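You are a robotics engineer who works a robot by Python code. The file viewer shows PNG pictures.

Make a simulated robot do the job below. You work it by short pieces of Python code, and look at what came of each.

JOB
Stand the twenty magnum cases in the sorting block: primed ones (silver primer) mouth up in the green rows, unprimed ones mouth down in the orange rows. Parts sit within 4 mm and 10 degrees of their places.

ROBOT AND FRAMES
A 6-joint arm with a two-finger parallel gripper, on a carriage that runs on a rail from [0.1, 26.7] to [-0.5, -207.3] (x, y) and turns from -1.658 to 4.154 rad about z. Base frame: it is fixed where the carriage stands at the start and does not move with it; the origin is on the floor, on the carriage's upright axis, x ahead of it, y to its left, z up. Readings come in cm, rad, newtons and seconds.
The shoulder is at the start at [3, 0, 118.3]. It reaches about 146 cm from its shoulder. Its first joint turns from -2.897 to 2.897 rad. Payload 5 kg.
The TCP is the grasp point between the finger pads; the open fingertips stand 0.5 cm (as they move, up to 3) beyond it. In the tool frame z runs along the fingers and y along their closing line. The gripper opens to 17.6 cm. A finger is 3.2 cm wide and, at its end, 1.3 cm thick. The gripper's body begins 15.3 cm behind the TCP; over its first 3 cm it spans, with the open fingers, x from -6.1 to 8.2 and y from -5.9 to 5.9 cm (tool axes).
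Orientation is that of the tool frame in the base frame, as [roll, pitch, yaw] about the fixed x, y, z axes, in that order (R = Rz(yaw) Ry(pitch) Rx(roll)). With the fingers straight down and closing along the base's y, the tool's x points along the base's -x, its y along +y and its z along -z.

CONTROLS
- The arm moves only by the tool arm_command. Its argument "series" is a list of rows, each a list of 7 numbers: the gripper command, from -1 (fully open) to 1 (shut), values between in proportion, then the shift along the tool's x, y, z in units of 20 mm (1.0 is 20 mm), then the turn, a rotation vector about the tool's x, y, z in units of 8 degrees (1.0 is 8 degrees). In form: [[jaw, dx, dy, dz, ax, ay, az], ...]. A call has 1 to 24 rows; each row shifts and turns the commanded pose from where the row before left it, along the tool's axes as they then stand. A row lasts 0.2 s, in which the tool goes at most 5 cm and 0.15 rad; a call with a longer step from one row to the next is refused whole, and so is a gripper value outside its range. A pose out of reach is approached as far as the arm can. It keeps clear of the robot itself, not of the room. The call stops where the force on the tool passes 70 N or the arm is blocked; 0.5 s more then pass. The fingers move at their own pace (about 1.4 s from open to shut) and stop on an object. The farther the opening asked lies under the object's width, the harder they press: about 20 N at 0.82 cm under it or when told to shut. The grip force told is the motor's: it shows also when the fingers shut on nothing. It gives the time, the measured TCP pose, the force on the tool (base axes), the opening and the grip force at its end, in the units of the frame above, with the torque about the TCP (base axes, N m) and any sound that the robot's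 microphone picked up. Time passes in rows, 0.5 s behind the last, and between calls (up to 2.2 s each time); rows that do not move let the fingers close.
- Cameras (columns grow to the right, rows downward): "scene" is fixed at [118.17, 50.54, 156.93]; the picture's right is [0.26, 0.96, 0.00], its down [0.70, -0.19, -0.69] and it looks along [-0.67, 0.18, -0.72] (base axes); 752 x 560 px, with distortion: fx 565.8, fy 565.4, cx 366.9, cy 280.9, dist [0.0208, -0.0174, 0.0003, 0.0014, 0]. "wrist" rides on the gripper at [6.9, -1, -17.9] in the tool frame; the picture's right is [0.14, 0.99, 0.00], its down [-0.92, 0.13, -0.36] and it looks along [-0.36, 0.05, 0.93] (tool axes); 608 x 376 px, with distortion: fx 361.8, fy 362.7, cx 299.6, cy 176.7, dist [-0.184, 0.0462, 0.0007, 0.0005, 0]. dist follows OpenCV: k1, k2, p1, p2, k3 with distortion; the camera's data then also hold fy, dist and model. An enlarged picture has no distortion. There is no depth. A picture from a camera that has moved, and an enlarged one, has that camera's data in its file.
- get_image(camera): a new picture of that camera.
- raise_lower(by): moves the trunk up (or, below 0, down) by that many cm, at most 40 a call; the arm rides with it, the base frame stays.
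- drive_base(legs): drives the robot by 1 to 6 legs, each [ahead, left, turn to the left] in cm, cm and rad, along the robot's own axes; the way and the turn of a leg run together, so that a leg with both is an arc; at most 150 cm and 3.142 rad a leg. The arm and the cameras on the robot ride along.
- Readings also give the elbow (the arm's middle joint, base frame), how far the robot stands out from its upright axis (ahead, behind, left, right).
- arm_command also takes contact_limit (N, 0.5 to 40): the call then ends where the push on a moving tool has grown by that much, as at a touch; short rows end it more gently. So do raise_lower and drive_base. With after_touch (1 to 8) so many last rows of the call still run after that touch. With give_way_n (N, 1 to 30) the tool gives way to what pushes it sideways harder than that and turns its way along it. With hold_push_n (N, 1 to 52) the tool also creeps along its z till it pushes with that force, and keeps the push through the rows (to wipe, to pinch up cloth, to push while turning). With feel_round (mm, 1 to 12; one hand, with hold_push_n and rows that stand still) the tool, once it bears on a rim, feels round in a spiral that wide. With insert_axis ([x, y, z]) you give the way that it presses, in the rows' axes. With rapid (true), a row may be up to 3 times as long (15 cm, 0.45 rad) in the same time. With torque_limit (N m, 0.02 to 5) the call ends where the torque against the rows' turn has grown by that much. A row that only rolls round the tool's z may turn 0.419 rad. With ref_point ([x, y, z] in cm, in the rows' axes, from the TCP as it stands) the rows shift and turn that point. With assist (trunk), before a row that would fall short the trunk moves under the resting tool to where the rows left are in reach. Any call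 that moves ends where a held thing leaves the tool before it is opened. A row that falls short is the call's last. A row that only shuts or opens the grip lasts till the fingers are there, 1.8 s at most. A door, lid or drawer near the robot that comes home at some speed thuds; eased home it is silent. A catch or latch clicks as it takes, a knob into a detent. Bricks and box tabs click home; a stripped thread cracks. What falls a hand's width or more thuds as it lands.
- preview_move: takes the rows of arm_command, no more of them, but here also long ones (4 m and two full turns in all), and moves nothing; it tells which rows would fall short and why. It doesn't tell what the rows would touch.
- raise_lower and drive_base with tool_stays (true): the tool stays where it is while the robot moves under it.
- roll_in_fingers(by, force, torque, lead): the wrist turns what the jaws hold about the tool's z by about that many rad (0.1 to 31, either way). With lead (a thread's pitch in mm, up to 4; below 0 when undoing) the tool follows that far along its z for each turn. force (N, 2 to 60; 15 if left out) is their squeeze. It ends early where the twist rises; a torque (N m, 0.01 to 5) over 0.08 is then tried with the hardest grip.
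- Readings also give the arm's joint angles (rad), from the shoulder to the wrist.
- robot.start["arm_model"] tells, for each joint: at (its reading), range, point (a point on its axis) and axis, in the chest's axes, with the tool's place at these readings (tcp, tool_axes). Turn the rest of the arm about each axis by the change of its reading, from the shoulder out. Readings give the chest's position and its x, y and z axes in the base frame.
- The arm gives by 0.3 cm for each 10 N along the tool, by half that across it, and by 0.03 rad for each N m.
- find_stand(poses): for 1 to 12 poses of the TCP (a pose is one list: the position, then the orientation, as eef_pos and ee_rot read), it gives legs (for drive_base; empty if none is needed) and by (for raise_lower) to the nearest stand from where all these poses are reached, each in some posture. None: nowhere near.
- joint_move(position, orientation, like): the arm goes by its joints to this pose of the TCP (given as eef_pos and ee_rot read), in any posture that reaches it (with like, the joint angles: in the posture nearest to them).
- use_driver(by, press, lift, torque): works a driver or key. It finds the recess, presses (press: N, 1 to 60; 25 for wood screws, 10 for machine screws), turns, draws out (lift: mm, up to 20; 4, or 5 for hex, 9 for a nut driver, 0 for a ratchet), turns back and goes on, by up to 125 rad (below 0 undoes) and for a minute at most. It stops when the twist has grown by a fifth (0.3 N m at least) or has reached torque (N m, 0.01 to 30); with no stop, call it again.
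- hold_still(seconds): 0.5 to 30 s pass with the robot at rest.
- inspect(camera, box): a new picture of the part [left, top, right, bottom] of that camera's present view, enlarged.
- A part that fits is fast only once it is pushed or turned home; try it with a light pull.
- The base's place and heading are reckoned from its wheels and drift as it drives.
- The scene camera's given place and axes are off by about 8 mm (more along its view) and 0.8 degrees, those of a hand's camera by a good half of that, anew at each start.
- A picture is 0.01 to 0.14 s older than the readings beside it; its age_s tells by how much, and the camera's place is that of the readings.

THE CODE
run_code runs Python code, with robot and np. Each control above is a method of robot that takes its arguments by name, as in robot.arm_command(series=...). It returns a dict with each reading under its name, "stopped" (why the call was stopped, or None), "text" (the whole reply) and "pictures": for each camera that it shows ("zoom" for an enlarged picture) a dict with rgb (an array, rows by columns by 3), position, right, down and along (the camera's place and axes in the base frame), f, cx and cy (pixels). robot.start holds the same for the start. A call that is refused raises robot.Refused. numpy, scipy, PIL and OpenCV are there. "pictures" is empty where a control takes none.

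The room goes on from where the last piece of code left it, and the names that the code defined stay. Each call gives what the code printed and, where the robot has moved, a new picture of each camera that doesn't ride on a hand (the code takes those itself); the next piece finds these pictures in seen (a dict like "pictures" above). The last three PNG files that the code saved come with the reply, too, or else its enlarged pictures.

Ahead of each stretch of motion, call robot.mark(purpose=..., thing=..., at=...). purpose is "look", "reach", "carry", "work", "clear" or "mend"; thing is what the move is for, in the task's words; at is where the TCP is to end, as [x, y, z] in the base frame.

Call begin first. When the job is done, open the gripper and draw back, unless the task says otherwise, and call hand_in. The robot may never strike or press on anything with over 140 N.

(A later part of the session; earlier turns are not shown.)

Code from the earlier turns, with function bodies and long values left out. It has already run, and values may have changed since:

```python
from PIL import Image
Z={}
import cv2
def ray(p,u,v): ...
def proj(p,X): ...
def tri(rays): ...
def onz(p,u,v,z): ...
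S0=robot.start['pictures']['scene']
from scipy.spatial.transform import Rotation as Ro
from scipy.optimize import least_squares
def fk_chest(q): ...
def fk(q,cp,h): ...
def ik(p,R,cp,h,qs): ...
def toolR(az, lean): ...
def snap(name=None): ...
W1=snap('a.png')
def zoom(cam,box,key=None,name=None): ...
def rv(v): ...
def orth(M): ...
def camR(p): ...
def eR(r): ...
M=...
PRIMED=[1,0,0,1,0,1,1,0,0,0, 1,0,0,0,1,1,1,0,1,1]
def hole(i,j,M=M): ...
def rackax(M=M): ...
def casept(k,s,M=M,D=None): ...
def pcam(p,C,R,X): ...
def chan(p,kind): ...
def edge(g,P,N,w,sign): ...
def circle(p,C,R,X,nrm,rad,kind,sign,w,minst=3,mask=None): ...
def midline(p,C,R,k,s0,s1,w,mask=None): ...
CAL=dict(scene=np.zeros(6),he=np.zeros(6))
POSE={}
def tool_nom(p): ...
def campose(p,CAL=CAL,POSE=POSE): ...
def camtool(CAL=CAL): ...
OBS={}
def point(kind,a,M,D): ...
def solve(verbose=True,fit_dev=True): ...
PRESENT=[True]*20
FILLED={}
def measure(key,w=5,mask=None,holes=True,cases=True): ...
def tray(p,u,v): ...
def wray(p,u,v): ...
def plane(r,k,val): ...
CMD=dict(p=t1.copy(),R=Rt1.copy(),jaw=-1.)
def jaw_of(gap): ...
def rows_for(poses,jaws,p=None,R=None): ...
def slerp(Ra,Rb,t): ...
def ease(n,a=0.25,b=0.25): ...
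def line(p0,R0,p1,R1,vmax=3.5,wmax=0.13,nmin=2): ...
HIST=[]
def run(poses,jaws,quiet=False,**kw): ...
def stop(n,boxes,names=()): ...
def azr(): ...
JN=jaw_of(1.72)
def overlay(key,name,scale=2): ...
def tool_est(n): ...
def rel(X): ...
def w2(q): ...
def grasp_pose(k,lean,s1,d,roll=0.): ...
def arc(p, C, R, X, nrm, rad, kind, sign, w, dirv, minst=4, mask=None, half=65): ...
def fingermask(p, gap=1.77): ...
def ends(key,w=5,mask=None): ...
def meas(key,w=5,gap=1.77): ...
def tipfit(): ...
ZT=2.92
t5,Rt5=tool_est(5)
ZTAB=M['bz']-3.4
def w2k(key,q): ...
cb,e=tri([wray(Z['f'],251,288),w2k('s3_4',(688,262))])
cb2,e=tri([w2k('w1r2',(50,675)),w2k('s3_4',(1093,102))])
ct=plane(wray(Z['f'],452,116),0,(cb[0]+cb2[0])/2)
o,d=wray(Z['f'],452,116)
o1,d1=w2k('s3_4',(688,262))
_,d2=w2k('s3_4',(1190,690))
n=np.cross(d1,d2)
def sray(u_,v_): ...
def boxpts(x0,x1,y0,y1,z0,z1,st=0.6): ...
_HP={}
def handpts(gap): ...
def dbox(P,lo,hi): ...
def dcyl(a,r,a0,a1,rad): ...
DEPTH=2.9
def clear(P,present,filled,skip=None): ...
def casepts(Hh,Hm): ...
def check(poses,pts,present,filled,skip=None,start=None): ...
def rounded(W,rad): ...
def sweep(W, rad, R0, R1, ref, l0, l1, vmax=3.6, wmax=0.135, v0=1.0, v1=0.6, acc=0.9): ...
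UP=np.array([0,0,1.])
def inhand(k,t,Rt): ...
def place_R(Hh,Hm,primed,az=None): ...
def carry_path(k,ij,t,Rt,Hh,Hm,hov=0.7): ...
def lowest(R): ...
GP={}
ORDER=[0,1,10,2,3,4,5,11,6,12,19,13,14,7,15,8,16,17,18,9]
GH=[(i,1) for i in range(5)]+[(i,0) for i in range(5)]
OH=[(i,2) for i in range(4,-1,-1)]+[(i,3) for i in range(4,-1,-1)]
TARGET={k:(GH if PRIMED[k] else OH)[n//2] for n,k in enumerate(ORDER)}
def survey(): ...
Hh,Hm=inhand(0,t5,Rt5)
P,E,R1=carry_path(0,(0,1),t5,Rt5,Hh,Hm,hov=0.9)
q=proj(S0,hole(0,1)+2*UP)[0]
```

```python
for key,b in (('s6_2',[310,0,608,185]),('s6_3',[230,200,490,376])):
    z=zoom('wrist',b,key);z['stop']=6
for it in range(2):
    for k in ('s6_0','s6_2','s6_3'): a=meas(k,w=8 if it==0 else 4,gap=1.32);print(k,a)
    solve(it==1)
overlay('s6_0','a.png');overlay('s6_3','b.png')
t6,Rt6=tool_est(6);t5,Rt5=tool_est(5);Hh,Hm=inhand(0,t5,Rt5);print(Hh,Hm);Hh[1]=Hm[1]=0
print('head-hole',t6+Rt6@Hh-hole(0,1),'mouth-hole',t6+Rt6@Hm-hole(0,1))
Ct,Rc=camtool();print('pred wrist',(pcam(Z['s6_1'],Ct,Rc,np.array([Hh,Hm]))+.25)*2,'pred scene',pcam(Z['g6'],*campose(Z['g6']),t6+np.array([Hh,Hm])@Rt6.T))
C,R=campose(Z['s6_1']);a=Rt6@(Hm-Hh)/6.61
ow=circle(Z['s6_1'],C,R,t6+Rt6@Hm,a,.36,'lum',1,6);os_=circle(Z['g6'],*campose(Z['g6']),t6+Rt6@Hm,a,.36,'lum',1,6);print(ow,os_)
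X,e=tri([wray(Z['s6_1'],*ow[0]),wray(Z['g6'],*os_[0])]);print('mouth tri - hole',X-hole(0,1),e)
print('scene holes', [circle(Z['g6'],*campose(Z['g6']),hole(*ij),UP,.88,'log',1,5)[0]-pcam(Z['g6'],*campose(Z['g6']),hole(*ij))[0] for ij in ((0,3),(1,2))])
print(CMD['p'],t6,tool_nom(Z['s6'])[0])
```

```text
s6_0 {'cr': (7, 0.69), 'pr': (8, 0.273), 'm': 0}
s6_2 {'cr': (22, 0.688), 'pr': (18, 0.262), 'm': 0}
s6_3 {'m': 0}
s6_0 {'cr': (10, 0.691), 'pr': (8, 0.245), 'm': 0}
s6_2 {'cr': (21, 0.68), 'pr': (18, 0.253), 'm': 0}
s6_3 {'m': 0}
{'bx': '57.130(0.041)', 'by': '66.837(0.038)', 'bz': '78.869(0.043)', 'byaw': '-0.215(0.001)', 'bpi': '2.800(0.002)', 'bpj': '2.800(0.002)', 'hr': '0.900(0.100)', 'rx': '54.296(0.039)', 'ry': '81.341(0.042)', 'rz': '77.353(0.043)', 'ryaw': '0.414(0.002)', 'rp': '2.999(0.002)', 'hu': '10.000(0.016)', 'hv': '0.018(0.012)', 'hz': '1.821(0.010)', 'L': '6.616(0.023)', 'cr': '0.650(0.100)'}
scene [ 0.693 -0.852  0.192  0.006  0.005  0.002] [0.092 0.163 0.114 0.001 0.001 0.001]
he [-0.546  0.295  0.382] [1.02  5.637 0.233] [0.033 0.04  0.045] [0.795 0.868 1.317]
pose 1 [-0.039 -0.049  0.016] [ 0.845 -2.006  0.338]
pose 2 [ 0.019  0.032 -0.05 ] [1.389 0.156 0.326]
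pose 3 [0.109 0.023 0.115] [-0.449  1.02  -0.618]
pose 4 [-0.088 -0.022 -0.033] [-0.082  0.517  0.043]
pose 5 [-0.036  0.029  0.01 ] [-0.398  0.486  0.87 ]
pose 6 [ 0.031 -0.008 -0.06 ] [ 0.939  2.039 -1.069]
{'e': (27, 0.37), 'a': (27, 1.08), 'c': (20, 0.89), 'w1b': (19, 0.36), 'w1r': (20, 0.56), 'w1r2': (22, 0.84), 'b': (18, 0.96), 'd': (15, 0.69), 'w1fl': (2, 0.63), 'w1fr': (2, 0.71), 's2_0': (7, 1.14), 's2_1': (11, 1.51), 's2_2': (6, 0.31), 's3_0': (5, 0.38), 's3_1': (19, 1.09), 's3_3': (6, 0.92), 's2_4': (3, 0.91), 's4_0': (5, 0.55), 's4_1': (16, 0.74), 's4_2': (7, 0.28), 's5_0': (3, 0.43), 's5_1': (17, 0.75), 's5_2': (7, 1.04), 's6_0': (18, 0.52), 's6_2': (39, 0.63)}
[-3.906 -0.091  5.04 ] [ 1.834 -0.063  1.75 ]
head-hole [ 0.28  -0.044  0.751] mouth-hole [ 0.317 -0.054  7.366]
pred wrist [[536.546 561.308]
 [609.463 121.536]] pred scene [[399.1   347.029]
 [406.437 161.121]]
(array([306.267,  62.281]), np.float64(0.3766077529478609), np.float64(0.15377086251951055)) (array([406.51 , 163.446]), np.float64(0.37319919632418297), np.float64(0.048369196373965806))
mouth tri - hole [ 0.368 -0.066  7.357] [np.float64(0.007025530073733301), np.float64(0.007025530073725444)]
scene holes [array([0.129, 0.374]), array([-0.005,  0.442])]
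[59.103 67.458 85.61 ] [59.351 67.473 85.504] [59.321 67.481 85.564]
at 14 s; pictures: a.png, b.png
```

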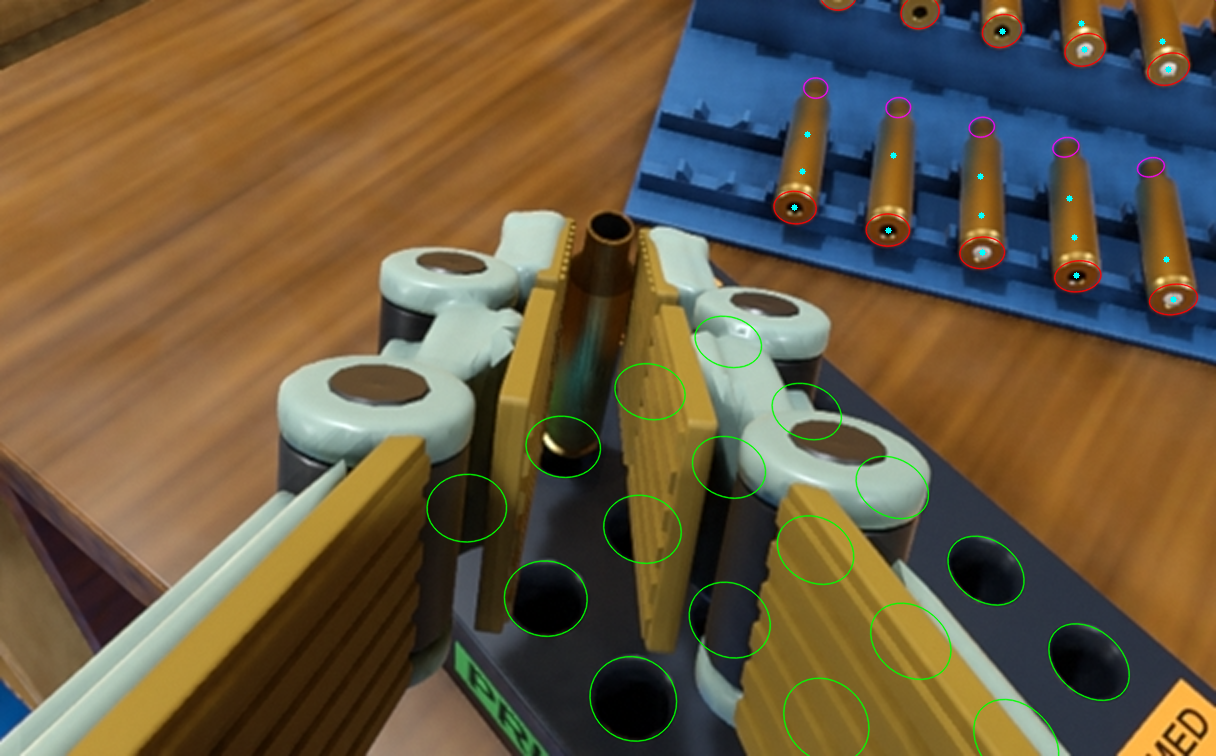

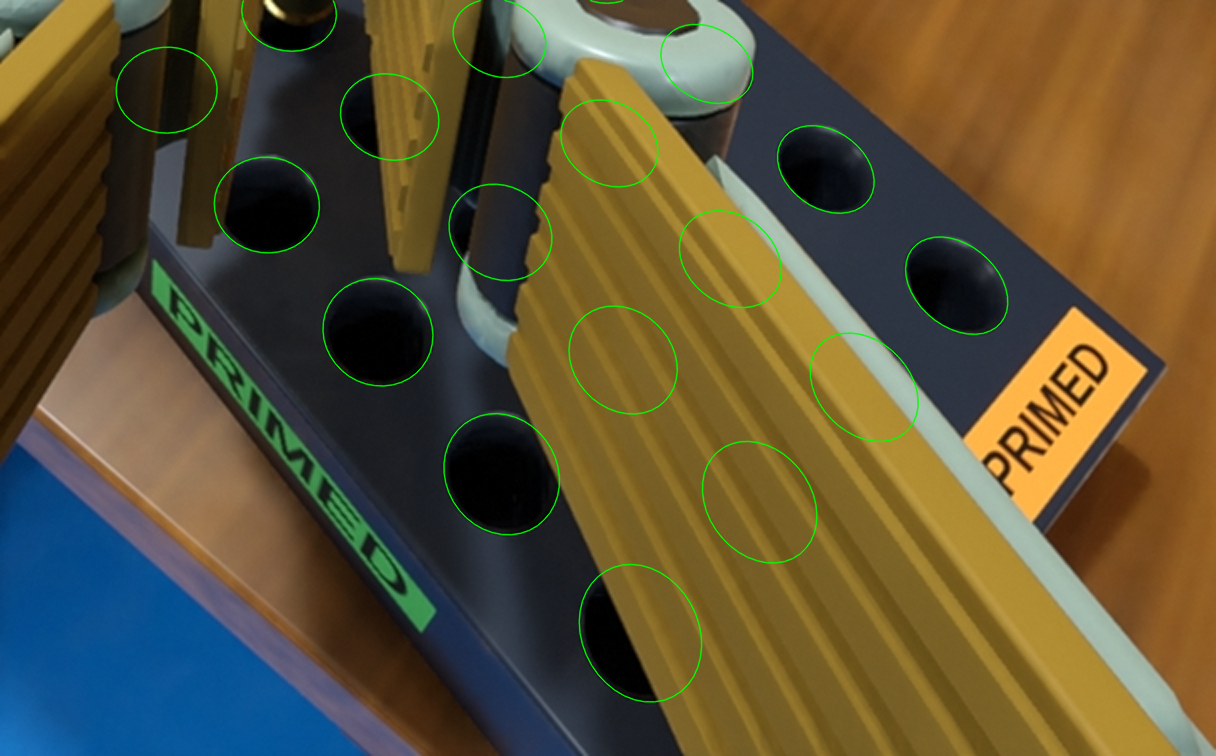

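```python
for n,h in zip(range(2,7),HIST):
    q=np.array(h['joint angles']);pf,Rf,_=fk(q,np.array([-0.03,26.36,118.36]),0.3551);te,Re=tool_est(n);tc,Rc_=tool_nom(Z['s%d'%n])
    print(n,'fk-est',pf-te,'eef-est',np.array(h['eef_pos'])-te,'cam-est',tc-te,'| rot fk',Ro.from_matrix(Rf@Re.T).as_rotvec()*1e3,'eef',Ro.from_matrix(eR(h)@Re.T).as_rotvec()*1e3)
# the command as the rows have summed it up (resets of my own bookkeeping undone)
import copy
chain=[(np.array([51.882,86.709,83.058]),None)]
print(toolR(113.7,30))
```

```text
2 fk-est [-0.151  0.01  -0.048] eef-est [-0.063 -0.044 -0.101] cam-est [-0.019 -0.032  0.05 ] | rot fk [-0.789  1.366 -2.192] eef [-0.186  2.32  -1.65 ]
3 fk-est [-0.163 -0.072 -0.048] eef-est [-0.125  0.031 -0.127] cam-est [-0.109 -0.023 -0.115] | rot fk [-0.775  1.624 -0.677] eef [ 0.935  2.18  -1.326]
4 fk-est [-0.068  0.035  0.01 ] eef-est [-0.13   0.033 -0.195] cam-est [0.088 0.022 0.033] | rot fk [ 0.989  0.999 -0.494] eef [1.324 2.624 0.391]
5 fk-est [-0.116 -0.016 -0.02 ] eef-est [-0.06  -0.005  0.017] cam-est [ 0.036 -0.029 -0.01 ] | rot fk [-0.807  0.956  0.739] eef [-1.116  1.362 -1.446]
6 fk-est [-0.315  0.128  0.005] eef-est [-0.271  0.127  0.016] cam-est [-0.031  0.008  0.06 ] | rot fk [-0.857  1.941  0.696] eef [-0.928  0.393  3.231]
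[[-0.348  0.916  0.201]
 [ 0.793  0.402 -0.458]
 [-0.5    0.    -0.866]]
at 14 s; pictures: none, as the robot has not moved
```

```python
r=robot.get_image(camera='wrist');print(r.keys(),r['text']);print(tool_nom(r['pictures']['wrist'])[0],tool_nom(Z['s6'])[0])
z=zoom('scene',[int(q_[0]-50),int(q_[1]-40),int(q_[0]+50),int(q_[1]+35)]) if (q_:=proj(S0,hole(0,1)+2*UP)[0]) is not None else None
print(circle(z,*campose(z),t6+Rt6@Hm,UP,.36,'lum',1,6))
```

```text
dict_keys(['stopped', 'text', 'taken', 'pictures']) taken
[59.321 67.481 85.564] [59.321 67.481 85.564]
(array([406.509, 163.45 ]), np.float64(0.3742211477559263), np.float64(0.036419023453555265))
at 14 s; pictures: 068_zoom.png
```

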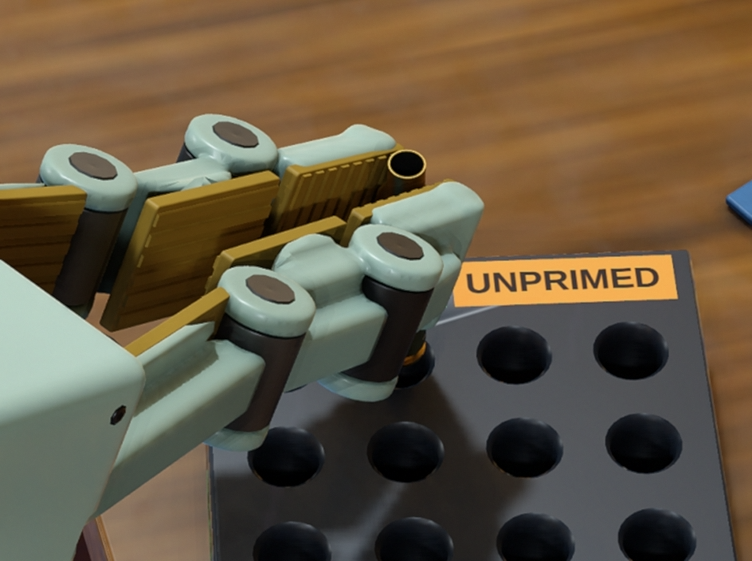

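```python
def seg(p0,R0,p1,R1,n): return [(p0+(p1-p0)*t,slerp(R0,R1,t)) for t in np.arange(1,n+1)/n]
CMD.update(p=t6-np.array([0.11,0.01,-0.04]),R=rv(-np.array([1.,0.3,-1.1])*1e-3)@Rt6)
Hh=Hh+Rt6.T@np.array([0.03,-0.01,0]);Hm=Hm+Rt6.T@np.array([0.05,-0.01,0])
R1=place_R(Hh,Hm,True);p1=hole(0,1)+0.35*UP-R1@Hh
print(p1-CMD['p'],Ro.from_matrix(R1@CMD['R'].T).as_rotvec()*1e3)
r=run(seg(CMD['p'],CMD['R'],p1,R1,2)+[(p1,R1)],1.)
p=stop(7,[[150,60,450,300],[250,110,350,230],[310,0,608,185],[230,200,490,376]],[None,'b.png'])
q=proj(S0,hole(0,1)+2*UP)[0];zoom('scene',[int(q[0]-50),int(q[1]-40),int(q[0]+50),int(q[1]+35)],'g7','c.png');
import inspect as _i
def measure(key,w=5,mask=None,holes=True,cases=True):
    p=Z[key];C,R=campose(p);L=[];u,v=rackax();H,Wd=p['rgb'].shape[:2];info=dict(hr=[],cr=[],pr=[])
    def inside(X):
        q=pcam(p,C,R,X)[0];return (X-C)@R[:,2]>3 and 8<q[0]<Wd-8 and 8<q[1]<H-8
    def sig(X): return 0.25+0.006*p['f']/np.linalg.norm(X-C)
    pres=p.setdefault('present',list(PRESENT));fil=p.setdefault('filled',dict(FILLED))
    for i in range(5):
        for j in range(4):
            X=hole(i,j)
            if (i,j) in fil or not inside(X): continue
            o=circle(p,C,R,X,UP,.87,'log',1,w,mask=mask)
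            if o and abs(o[1]-.87)<.05: L.append(('hole',(i,j),o[0],None,sig(X)*1.3));info['hr'].append(o[1])
    for k in range(20):
        if not pres[k]: continue
        X=casept(k,0);dv=(C-X)/np.linalg.norm(C-X)
        if -dv@u>0.3 and inside(X):
            o=circle(p,C,R,X,u,.25,'blue' if PRIMED[k] else 'lum',-1 if PRIMED[k] else 1,w,mask=mask)
            if o and abs(o[1]-.25)<.04: L.append(('case',(k,0),o[0],None,sig(X)*1.3));info['pr'].append(o[1])
        for s0,s1 in ((1.0,2.6),(3.0,4.6)):
            if inside(casept(k,(s0+s1)/2)):
                o=midline(p,C,R,k,s0,s1,w,mask)
                if o and abs(o[3]-.66)<.06: L.append(('case',(k,o[2]),o[0],o[1],sig(X)*1.6));info['cr'].append(o[3])
    OBS[key]=L+p.get('manual',[]);return {a:(len(b),round(float(np.median(b)),3)) for a,b in info.items() if b}
for it in range(2):
    for k in ('s7_0','s7_2','s7_3','s6_3'): a=meas(k,w=8 if it==0 else 4,gap=1.32);print(k,a)
    solve(False)
t7,Rt7=tool_est(7);print('est-cmd',t7-CMD['p'],Ro.from_matrix(Rt7@CMD['R'].T).as_rotvec()*1e3)
print('head-hole',t7+Rt7@Hh-hole(0,1),'mouth-hole',t7+Rt7@Hm-hole(0,1))
C,R=campose(Z['s7_1'])
ow=circle(Z['s7_1'],C,R,t7+Rt7@Hm,UP,.37,'lum',1,6);os_=circle(Z['g7'],*campose(Z['g7']),t7+Rt7@Hm,UP,.37,'lum',1,6)
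X,e=tri([wray(Z['s7_1'],*ow[0]),wray(Z['g7'],*os_[0])]);print('mouth tri - hole',X-hole(0,1),e)
```

```text
[-0.249  0.074 -0.427] [-0.509 -8.335 -0.338]
time_s: 15.0
eef_pos: [58.82, 67.52, 85.13]
ee_rot: [3.14, -1.041, 2.141]
ft_force: [0.3, 0.0, -0.3]
torque: [-0.03, -0.02, 0.0]
finger_gap: 1.32
grasp_force: 19.6
joint angles: [0.134, 1.049, 0.0, 1.871, 1.114, 1.131, 0.23]
elbow: [59.91, 40.2, 146.76]
joints allow a turn about the tool's z of: [2.793, -3.142]
trunk travel left (down, up): [-15.0, 20.0]
robot x, y, heading: [-0.22, 26.28, 0.356]
stands out: [81.9, 102.4, 40.9, 245.1]
chest position: [-0.03, 26.36, 118.36]
chest axes: [[0.9376, 0.3477, 0.0], [-0.3477, 0.9376, 0.0], [0.0, 0.0, 1.0]]
stop 7 cam-tool minus cmd [-0.064  0.072  0.157] [-6.534 -2.729  1.349]
s7_0 {'cr': (7, 0.696), 'pr': (5, 0.261), 'm': 0}
s7_2 {'cr': (23, 0.694), 'pr': (15, 0.257), 'm': 0}
s7_3 {'m': 0}
s6_3 {'m': 0}
s7_0 {'cr': (10, 0.689), 'pr': (8, 0.244), 'm': 0}
s7_2 {'cr': (25, 0.689), 'pr': (18, 0.247), 'm': 0}
s7_3 {'hr': (1, 0.836), 'm': 0}
s6_3 {'m': 0}
est-cmd [ 0.012 -0.01   0.06 ] [-6.313 -2.129 -0.549]
head-hole [ 0.037 -0.077  0.321] mouth-hole [ 0.023 -0.036  6.937]
mouth tri - hole [ 0.063 -0.088  6.968] [np.float64(0.0005143347958531966), np.float64(0.0005143347958501931)]
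at 15 s; pictures: scene, b.png, c.png
```

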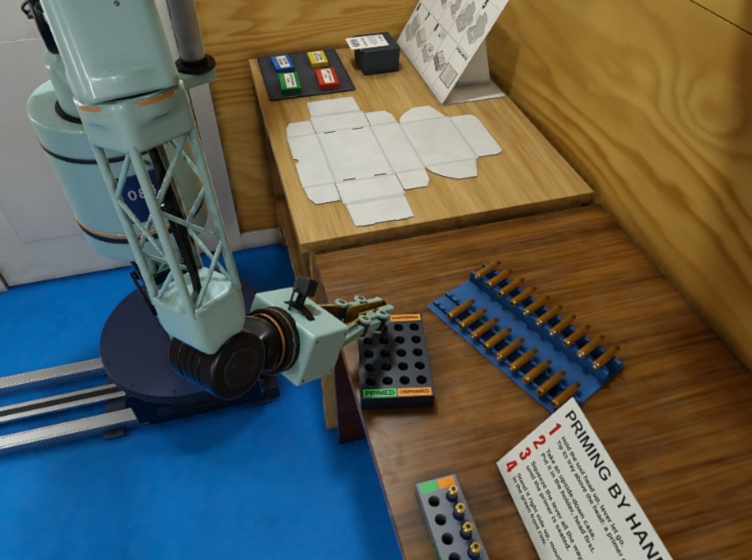

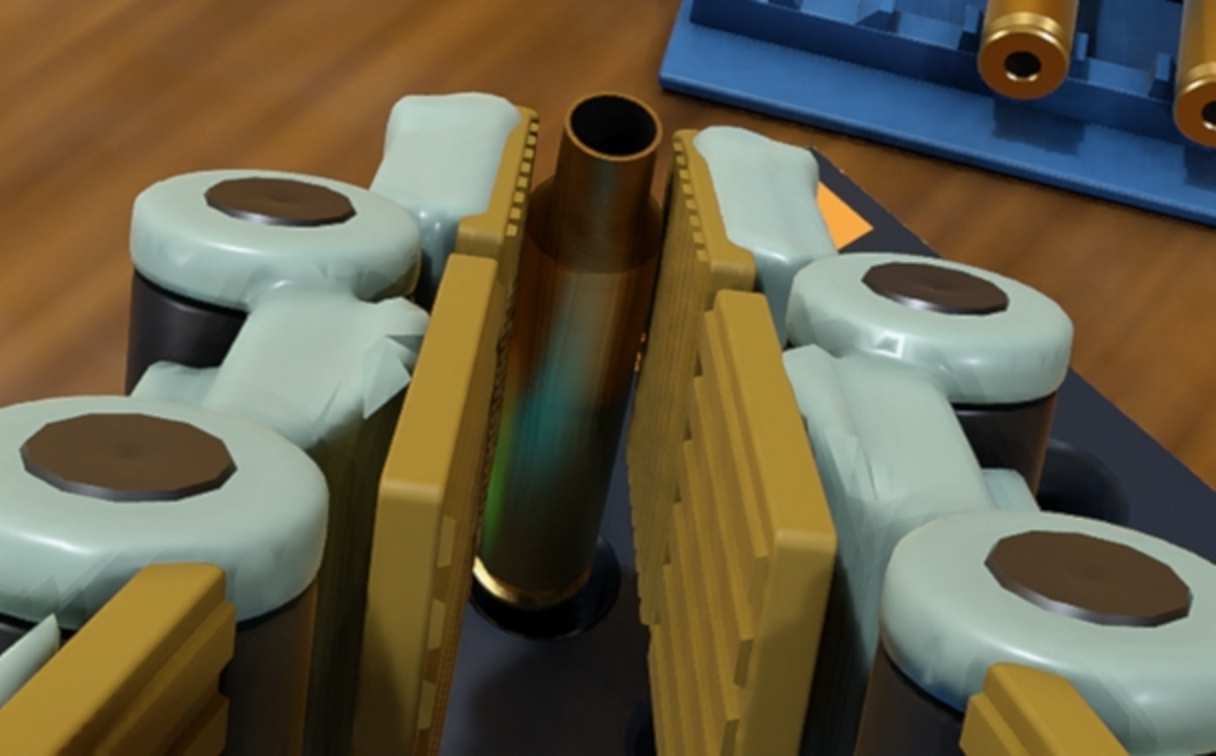

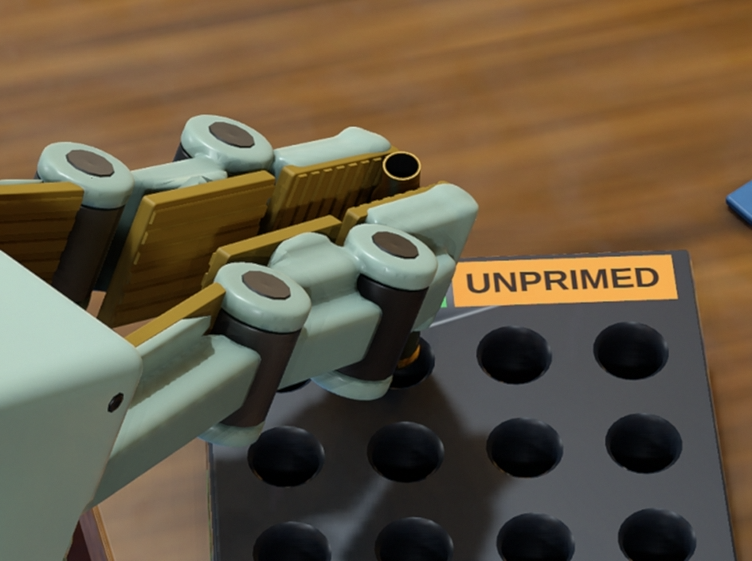

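```python
p1=CMD['p']+np.array([-0.055,0.095,0]);R1=CMD['R']
zf=M['bz']+0.3-lowest(R1);print(p1[2]-zf)
P=[(p1-0.15*UP,R1)]+[(np.r_[p1[:2],z],R1) for z in np.linspace(p1[2]-0.55,zf,7)]
robot.mark(purpose='carry',thing='primed magnum case',at=[float(x) for x in P[-1][0]])
r=run(P,1.,contact_limit=3)
p=stop(8,[[150,60,450,300],[250,110,350,230],[310,0,608,185],[230,200,490,376]],[None,'b.png'])
zoom('scene',[int(q[0]-50),int(q[1]-40),int(q[0]+50),int(q[1]+35)],'g8','c.png');
p=Z['s7_3'];C,R=campose(p);mk=fingermask(p,1.32)
print([(ij,circle(p,C,R,hole(*ij),UP,.87,'log',1,5)) for ij in ((2,0),(3,3),(4,3),(3,0))])
im=p['rgb'].copy();im[mk.m>0]//=2;Image.fromarray(im).save('a.png')
```

```text
3.027356112958998
time_s: 16.3
eef_pos: [58.71, 67.61, 84.7]
ee_rot: [3.14, -1.041, 2.143]
ft_force: [0.2, -0.1, 0.4]
torque: [0.0, -0.02, 0.01]
finger_gap: 1.3
grasp_force: 19.6
joint angles: [0.134, 1.054, 0.0, 1.871, 1.115, 1.127, 0.225]
elbow: [60.19, 40.25, 146.34]
joints allow a turn about the tool's z of: [2.793, -3.142]
trunk travel left (down, up): [-15.0, 20.0]
robot x, y, heading: [-0.22, 26.28, 0.358]
stands out: [81.8, 102.4, 40.9, 245.1]
chest position: [-0.04, 26.36, 118.36]
chest axes: [[0.9376, 0.3478, 0.0001], [-0.3478, 0.9376, 0.0], [-0.0001, 0.0, 1.0]]
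stopped in row 4: the force on the tool changed by as much as was asked; the commanded pose now lies on the row's line, as far along as the tool got
stop 8 cam-tool minus cmd [-0.063 -0.119  2.761] [-7.966 -2.32   2.158]
[((2, 0), (array([197.761, 163.379]), np.float64(0.8118435337488491), np.float64(0.21706527299902562))), ((3, 3), (array([424.089,  82.852]), np.float64(0.8361457172532896), np.float64(0.322977863643841))), ((4, 3), (array([490.194, 142.153]), np.float64(0.8377952416760243), np.float64(0.39715933498101896))), ((3, 0), None)]
at 16 s; pictures: scene, b.png, c.png, a.png
```

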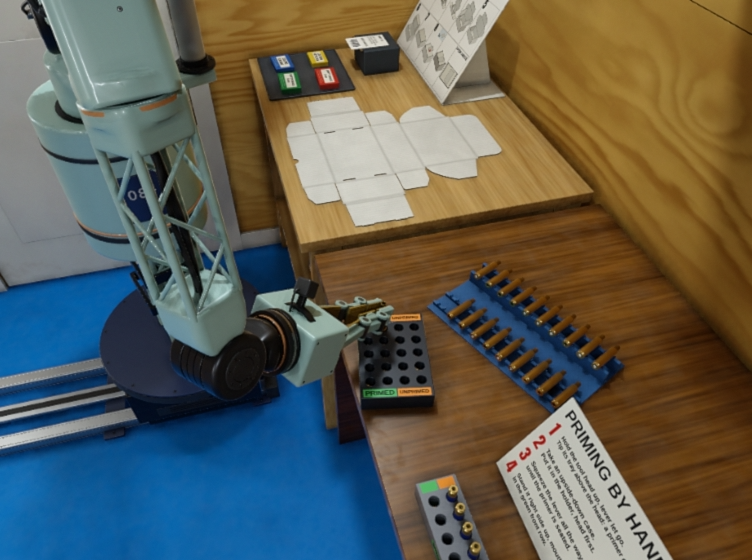

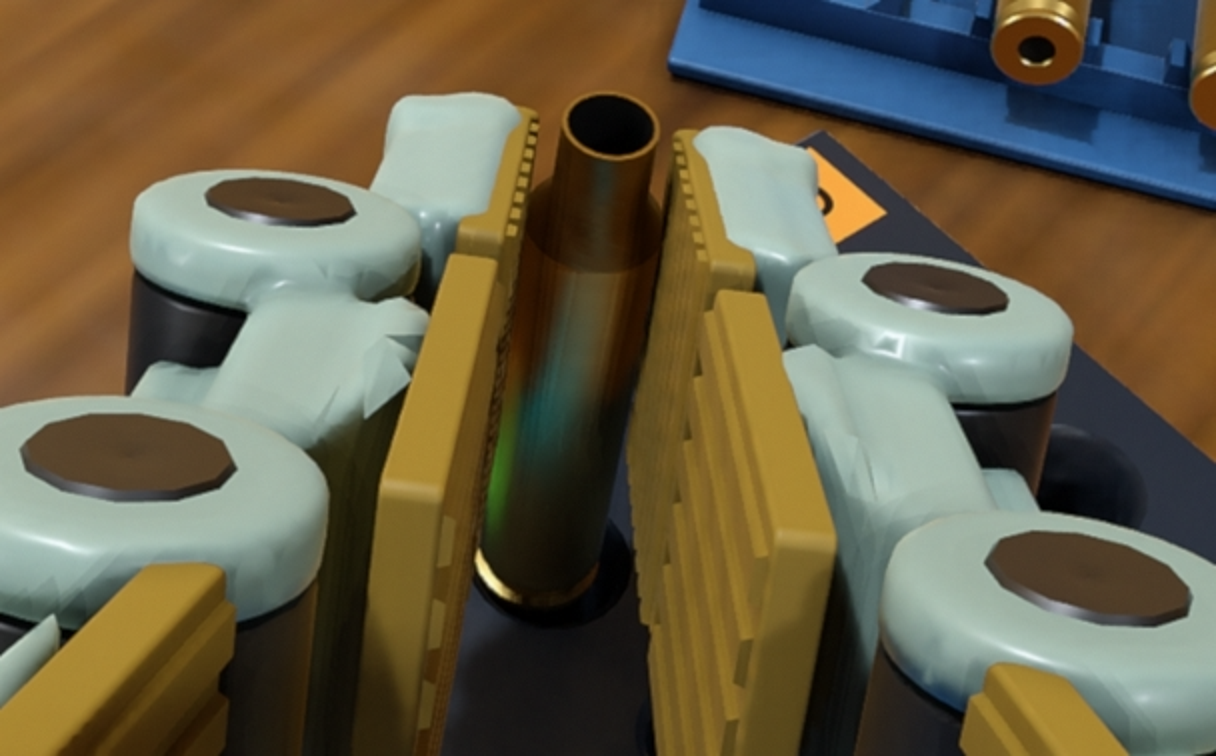

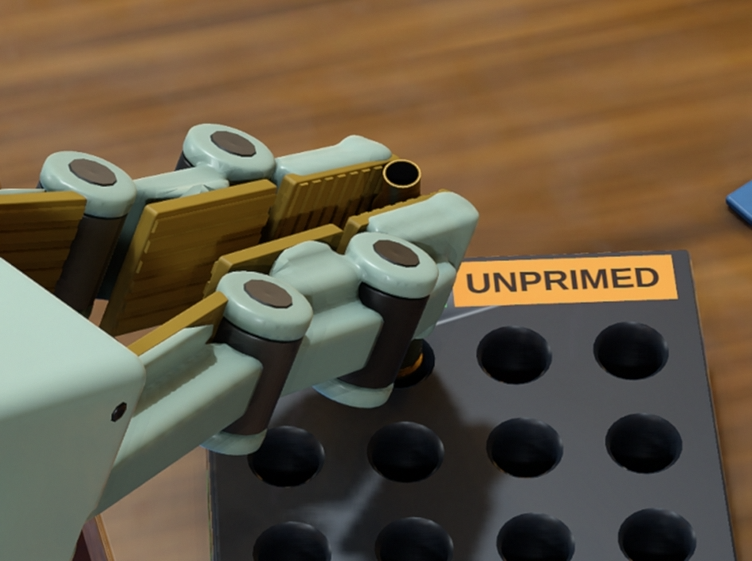

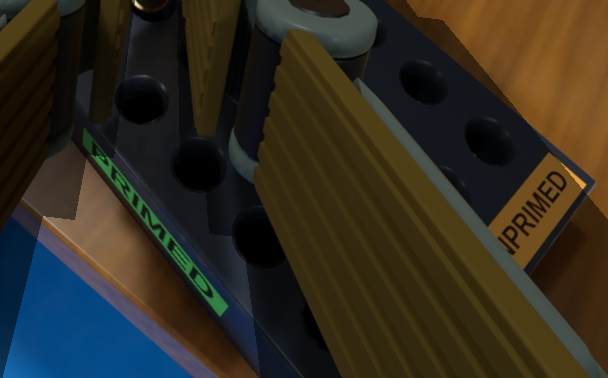

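```python
def gam(z,g=0.5,sc=2): 
    im=(255*(z['rgb']/255.)**g).astype(np.uint8);return cv2.resize(im,None,fx=sc,fy=sc,interpolation=cv2.INTER_CUBIC)
z=zoom('wrist',[240,175,345,240],'s8_4');z['stop']=8
for it in range(2):
    for k in ('s8_0','s8_2'): a=meas(k,w=8 if it==0 else 4,gap=1.32)
    solve(False)
t8,Rt8=tool_est(8);print(t8,'head-hole',t8+Rt8@Hh-hole(0,1))
def draw(z,circs,name,g=0.5,sc=2):
    im=gam(z,g,sc).copy();C,R=campose(z)
    for X,n,rad,col in circs:
        e1=np.cross(n,[.3,.1,.9]);e1/=np.linalg.norm(e1);e2=np.cross(n,e1);th=np.linspace(0,2*np.pi,60)
        for q in (pcam(z,C,R,X+rad*(np.outer(np.cos(th),e1)+np.outer(np.sin(th),e2)))+.5)*sc-.5: cv2.circle(im,tuple(int(round(x*8)) for x in q),8,col,-1,cv2.LINE_AA,3)
    Image.fromarray(im).save(name)
draw(z,[(hole(0,1),UP,.88,(0,255,0)),(t8+Rt8@Hh,UP,.665,(255,0,0))],'a.png')
z=zoom('wrist',[245,225,350,290],'s8_5');z['stop']=8
draw(z,[(hole(i,0),UP,.88,(0,255,0)) for i in (1,2)],'b.png',0.4)
z=zoom('wrist',[385,215,490,300],'s8_6');z['stop']=8
draw(z,[(hole(i,3),UP,.88,(0,255,0)) for i in (3,4)],'c.png',0.4)
```

```text
[58.89  67.56  84.791] head-hole [-0.086 -0.044 -0.07 ]
at 16 s; pictures: a.png, b.png, c.png
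```

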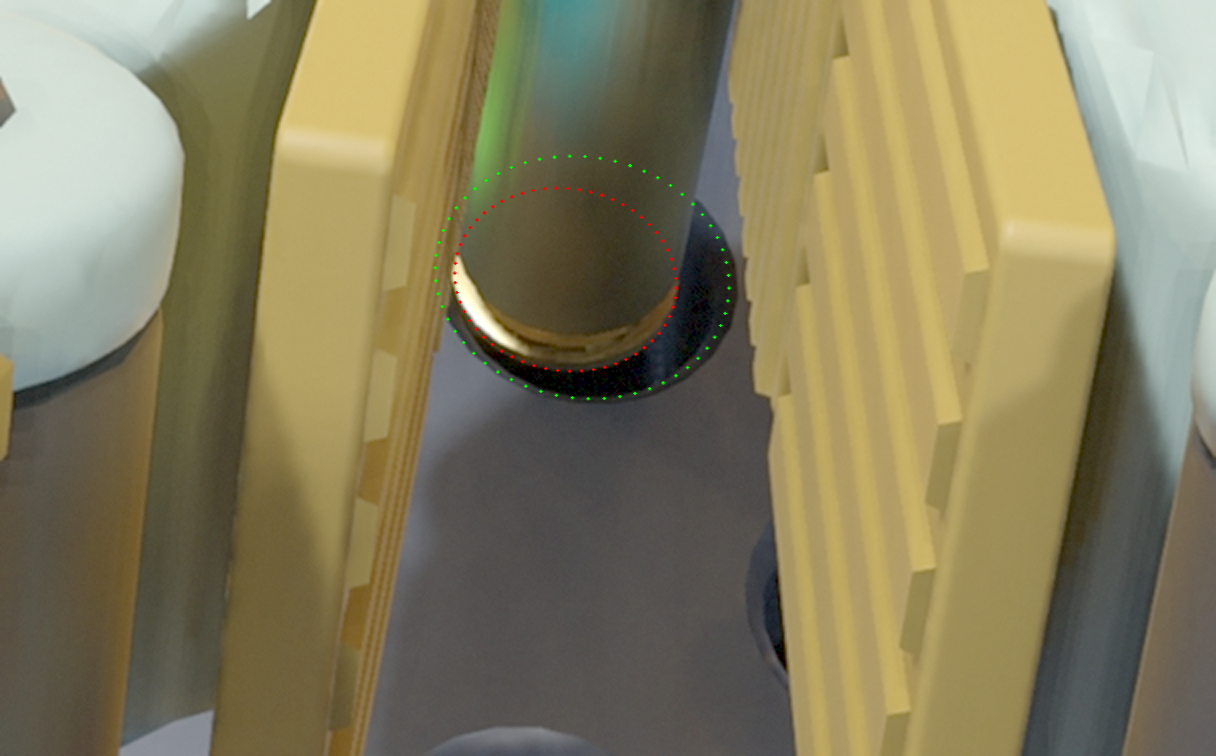

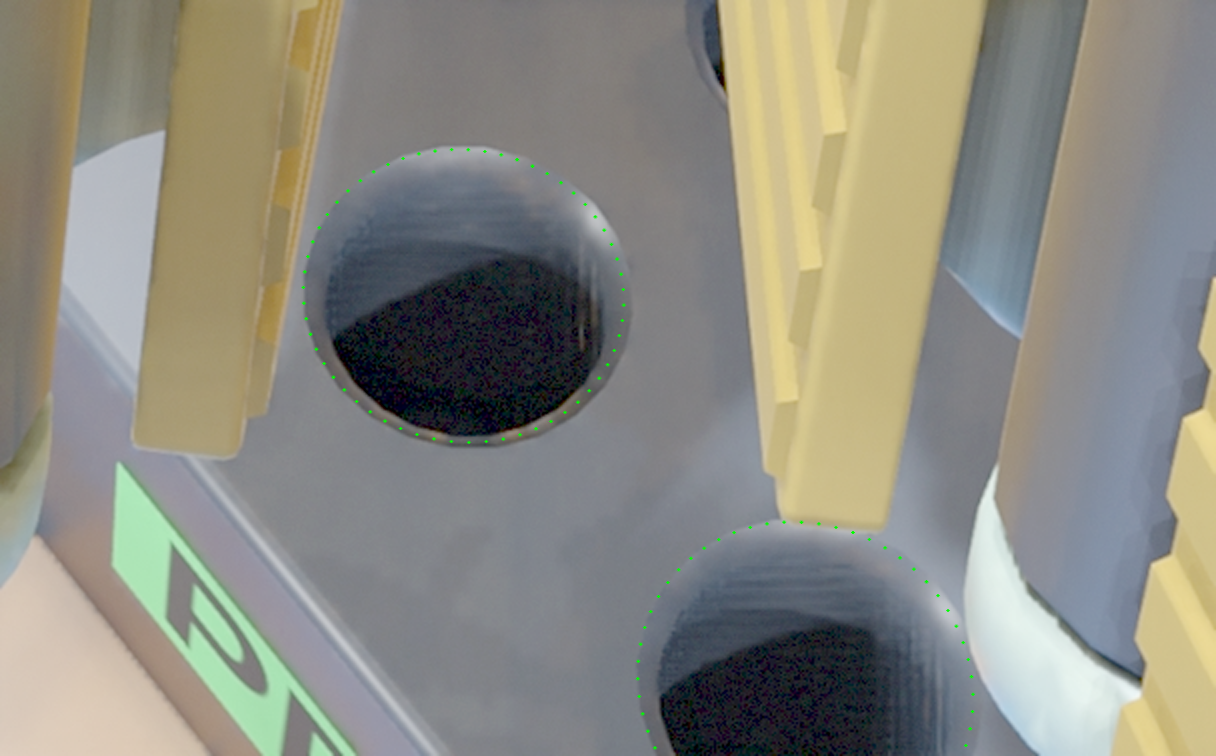

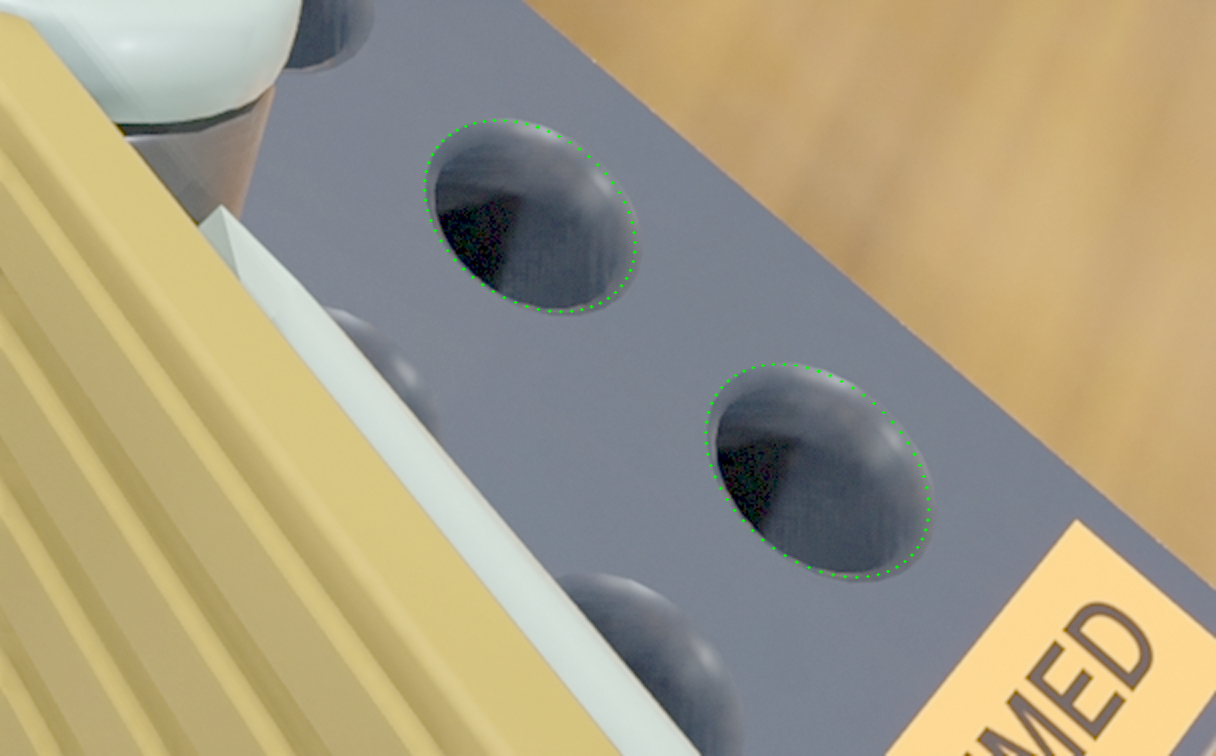

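```python
print(CMD['p'],t8)
CMD['p'][2]=t8[2]-0.03
p1=CMD['p']+0.135*CMD['R'][:,1];R1=CMD['R']
P=[(p1,R1)]+[(np.r_[p1[:2],z],R1) for z in np.linspace(p1[2]-0.25,zf,7)]
r=run(P,1.,contact_limit=4)
p=stop(9,[[150,60,450,300],[250,110,350,230],[310,0,608,185],[230,200,490,376]],[None,'b.png'])
zoom('scene',[int(q[0]-50),int(q[1]-40),int(q[0]+50),int(q[1]+35)],'g9','c.png');
for it in range(2):
    for k in ('s9_0','s9_2'): a=meas(k,w=8 if it==0 else 4,gap=1.32)
    solve(False)
t9,Rt9=tool_est(9);print(t9-CMD['p'],'head-hole',t9+Rt9@Hh-hole(0,1),'mouth',t9+Rt9@Hm-hole(0,1))
```

```text
[58.937 67.632 82.09 ] [58.89  67.56  84.791]
time_s: 18.2
eef_pos: [58.83, 67.56, 81.93]
ee_rot: [3.141, -1.047, 2.141]
ft_force: [1.2, 0.6, -0.6]
torque: [0.0, 0.05, 0.02]
finger_gap: 1.3
grasp_force: 20.6
joint angles: [0.134, 1.098, 0.0, 1.85, 1.126, 1.121, 0.202]
elbow: [61.37, 40.56, 144.09]
joints allow a turn about the tool's z of: [2.793, -3.142]
trunk travel left (down, up): [-15.0, 20.0]
robot x, y, heading: [-0.22, 26.28, 0.356]
stands out: [81.9, 102.4, 40.9, 245.1]
chest position: [-0.02, 26.37, 118.36]
chest axes: [[0.9376, 0.3477, -0.0002], [-0.3477, 0.9376, 0.0], [0.0001, 0.0001, 1.0]]
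stop 9 cam-tool minus cmd [-0.191 -0.085 -0.07 ] [-5.224 -0.668  1.174]
[-0.061 -0.118 -0.085] head-hole [ 0.025 -0.012 -2.868] mouth [0.021 0.018 3.748]
at 18 s; pictures: scene, b.png, c.png
```

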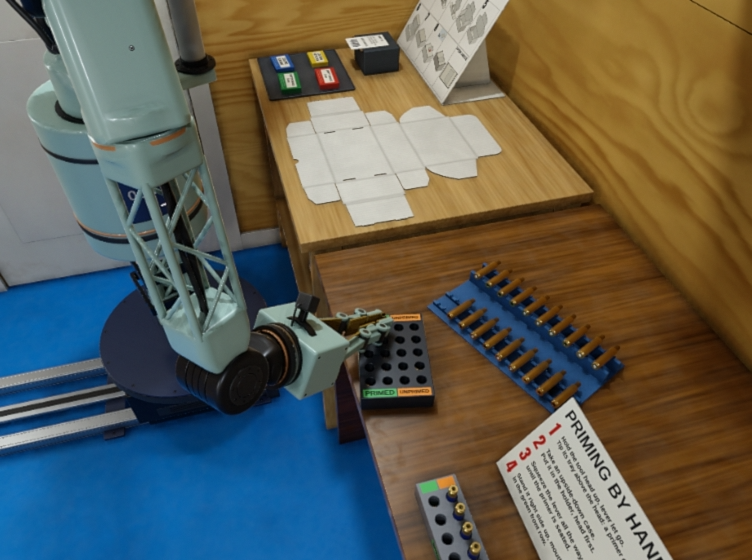

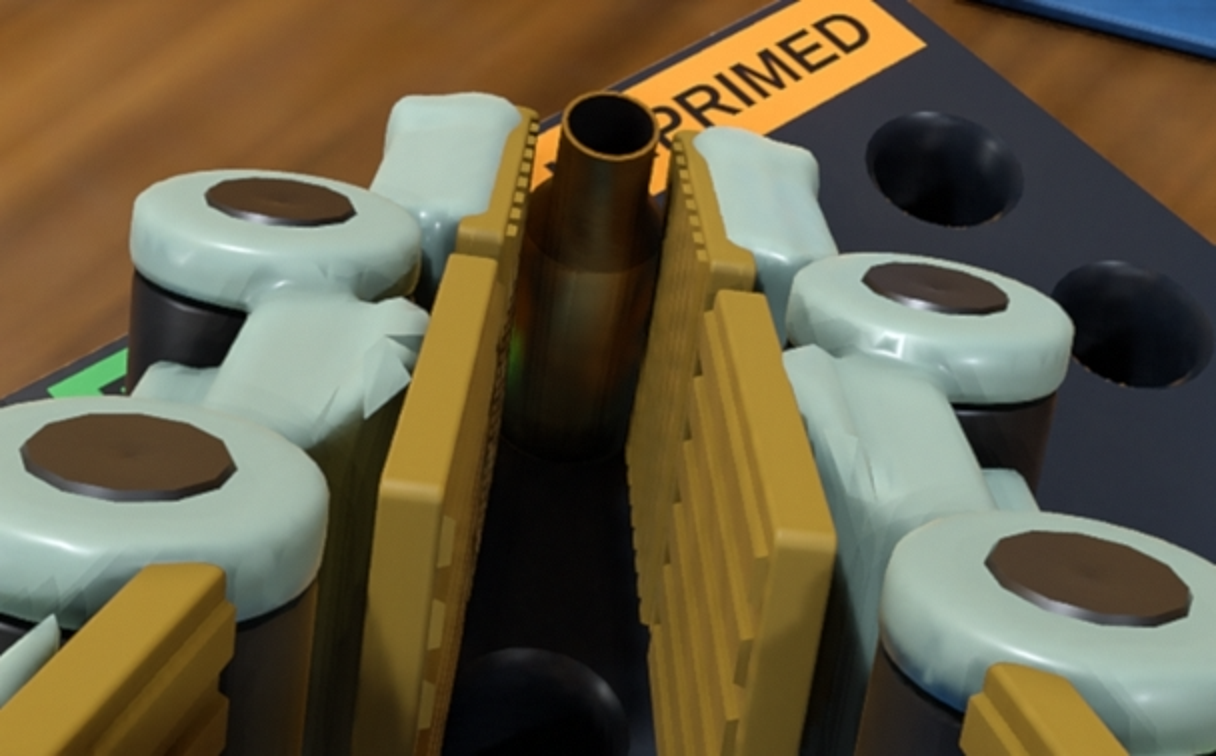

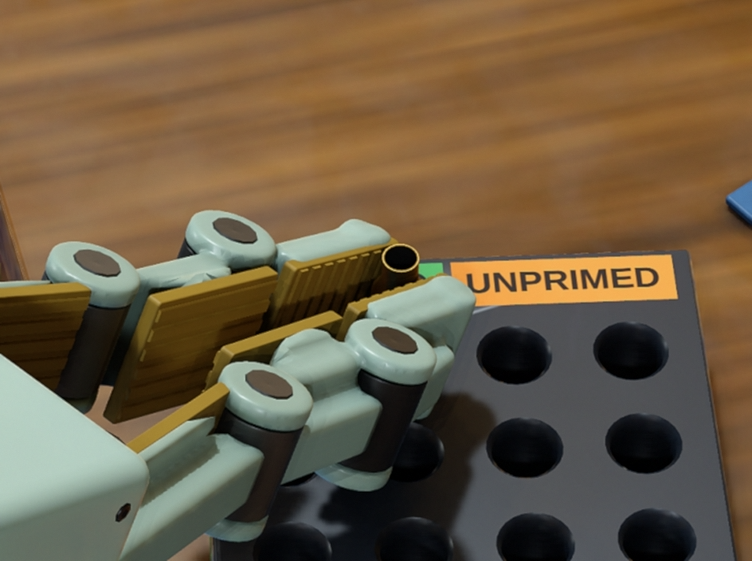

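```python
import time
FM=np.zeros((376,608),np.uint8)
for poly in ([(520,250),(565,248),(570,270),(548,400),(520,528),(497,528),(487,500),(483,545),(455,560),(358,752),(0,752),(0,712),(85,708),(370,435),(366,370),(390,345),(438,338),(436,285),(465,270),(515,272)],
             [(630,260),(672,262),(682,298),(740,304),(758,325),(752,380),(810,398),(825,425),(812,490),(1010,752),(755,752),(693,590),(670,560),(672,510),(660,542),(636,542),(612,350)]):
    cv2.fillPoly(FM,[np.round(np.array(poly)/2).astype(np.int32)],1)
FM=cv2.dilate(FM,np.ones((5,5),np.uint8));FM2=cv2.dilate(FM,np.ones((3,11),np.uint8));cv2.fillPoly(FM2,[np.array([(280,105),(325,110),(310,215),(270,215)],np.int32)],1)
KW=np.array([[W1['f'],0,W1['cx']],[0,W1['fy'],W1['cy']],[0,0,1]]);DW=np.array(W1['dist'],float)
def fingermask(p,gap=1.77):
    m=FM if gap>1.5 else FM2
    def f(P):
        c=np.c_[(P[:,0]-p['cx'])/p['f'],(P[:,1]-p['cy'])/p['f'],np.ones(len(P))];q=cv2.projectPoints(c,np.zeros(3),np.zeros(3),KW,DW)[0][:,0]
        return m[np.clip(np.round(q[:,1]).astype(int),0,375),np.clip(np.round(q[:,0]).astype(int),0,607)]>0
    return f
def obsX(o): return hole(*o[1]) if o[0]=='hole' else casept(o[1][0],M['L'] if o[1][1]<0 else o[1][1])
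def posefit(n,keys):
    D=[(k,np.array([obsX(o) for o in OBS[k]]),np.array([o[2] for o in OBS[k]]),np.array([o[3] is not None for o in OBS[k]]),np.array([o[3] if o[3] is not None else (0,0) for o in OBS[k]],float),np.array([o[4] for o in OBS[k]])) for k in keys if OBS.get(k)]
    def f(x):
        out=[x/np.array([.08]*3+[.0016]*3)]
        for k,X,pix,ln,nn,sg in D:
            e=(pcam(Z[k],*campose(Z[k],CAL,{n:x}),X)-pix)/sg[:,None];e=np.r_[e[~ln].ravel(),(e*nn).sum(1)[ln]];out.append(np.sign(e)*np.sqrt(8*(np.sqrt(1+e*e/4)-1)))
        return np.concatenate(out)
    s=least_squares(f,POSE.get(n,np.zeros(6)),x_scale=[.1]*3+[.002]*3);POSE[n]=s.x
    return np.sqrt(np.diag(np.linalg.inv(s.jac.T@s.jac)))[:3],(np.sqrt(np.mean(s.fun[6:]**2)) if len(s.fun)>6 else 0)
BOX=[[170,40,430,205],[340,0,608,190],[0,0,270,190],[170,190,500,376]]
NS=[9];STOPS={}
def locate(gap,tag='',name=None):
    NS[0]+=1;n=NS[0];p=snap();p['stop']=n;Z['s%d'%n]=p;keys=[]
    for i,b in enumerate(BOX):
        z=zoom('wrist',b,'s%d_%d'%(n,i));z['stop']=n;keys.append('s%d_%d'%(n,i))
    for w in (9,4):
        for k in keys: meas(k,w,gap)
        sd,rms=posefit(n,keys)
    t,Rt=tool_est(n);cnt={kd:sum(1 for k in keys for o in OBS[k] if (o[0] if o[3] is None else 'line')==kd) for kd in ('hole','case','line')}
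    e=t-CMD['p'];er=Ro.from_matrix(Rt@CMD['R'].T).as_rotvec()*1e3;STOPS[n]=dict(tag=tag,e=e,er=er,keys=keys,cmd=(CMD['p'].copy(),CMD['R'].copy()))
    print('stop',n,tag,'est-cmd',e,er,'sd',sd,'rms %.2f'%rms,cnt,'dpose',POSE[n][:3])
    STOPS[n]['obs']={k:OBS.pop(k) for k in keys}
    return n,t,Rt
def szoom(X,name=None,key=None,hw=40):
    q=pcam(S0,*campose(S0),X)[0];return zoom('scene',[int(q[0]-hw),int(q[1]-hw*.75),int(q[0]+hw),int(q[1]+hw*.75)],key,name)
def transit_path(k,p0,R0,hov=1.9):
    tg,Rg=grasp_pose(k,*GP[k]);ref=np.array([0,0,ZT]);A=p0+R0@ref;B=tg+hov*UP+Rg@ref
    back=-R0[:,2]*[1,1,0];back/=np.linalg.norm(back);zs=M['bz']+7.0
    A1=np.r_[(A+1.6*back)[:2],zs];B1=np.r_[B[:2],max(zs,B[2]+3.5)]
    return sweep([A,A1,B1,B],[(2.5,3),(3.5,3)],R0,Rg,ref,3.0,1.5,v0=1.2,v1=0.4,acc=0.8),tg,Rg
JO=jaw_of(2.3)
def release_and_go(k):
    P,tg,Rg=transit_path(k,CMD['p'],CMD['R']);c=check(P,handpts(2.3),PRESENT,FILLED);print('transit',len(P),c)
    z0=CMD['p'][2];jw=[];out=False
    for p,R in P:
        jw.append(JN if out else JO);out=out or p[2]+lowest(R)>M['bz']+4.6
    robot.mark(purpose='clear',thing='magnum case',at=[float(x) for x in CMD['p']])
    here=(CMD['p'].copy(),CMD['R'].copy())
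    robot.mark(purpose='reach',thing=('primed' if PRIMED[k] else 'unprimed')+' magnum case',at=[float(x) for x in tg])
    return [here]+P+[P[-1]],[JO]+jw+[JN],tg,Rg
FILLED[(0,1)]=0
CMD['p']=CMD['p']+np.array([-0.03,-0.06,0])
P,jw,tg,Rg=release_and_go(1)
r=run(P,jw)
t0=time.time();n,t,Rt=locate(1.77,'preU');print(time.time()-t0)
OBS.update(STOPS[n]['obs']);overlay('s%d_0'%n,'a.png');Image.fromarray(Z['s%d'%n]['rgb']).resize((1216,752),Image.BICUBIC).save('b.png')
szoom(hole(0,3)+[0,3,2],'c.png','g10',hw=75)
u,v=rackax();print('to go (u,v,z)',(tg-t)@u,(tg-t)@v,(tg-t)[2])
```

```text
transit 11 {'plate': 2.68, 'rail': 1.56, 'lying': 0.64, 'block': 1.69, 'standing': 0.53}
time_s: 21.4
eef_pos: [56.43, 83.45, 81.71]
ee_rot: [-3.134, -0.781, 1.982]
ft_force: [0.6, -0.1, 0.3]
torque: [0.01, -0.03, -0.02]
finger_gap: 1.74
grasp_force: 0.1
joint angles: [-0.147, 0.991, 0.0, 1.916, 1.415, 0.791, 0.339]
elbow: [52.79, 54.86, 150.31]
joints allow a turn about the tool's z of: [2.618, -3.316]
trunk travel left (down, up): [-15.0, 20.0]
robot x, y, heading: [-0.22, 26.28, 0.358]
stands out: [80.6, 102.4, 40.9, 245.1]
chest position: [-0.04, 26.36, 118.36]
chest axes: [[0.9376, 0.3478, 0.0], [-0.3478, 0.9376, 0.0], [0.0, 0.0, 1.0]]
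stop 10 preU est-cmd [-0.059 -0.132  0.02 ] [-5.747  1.676  2.309] sd [0.01  0.012 0.019] rms 0.57 {'hole': 1, 'case': 14, 'line': 23} dpose [-0.041  0.007 -0.036]
5.404699087142944
to go (u,v,z) 0.09717110161942816 0.10678068200130723 -1.9195137223695724
at 21 s; pictures: scene, a.png, b.png, c.png
```

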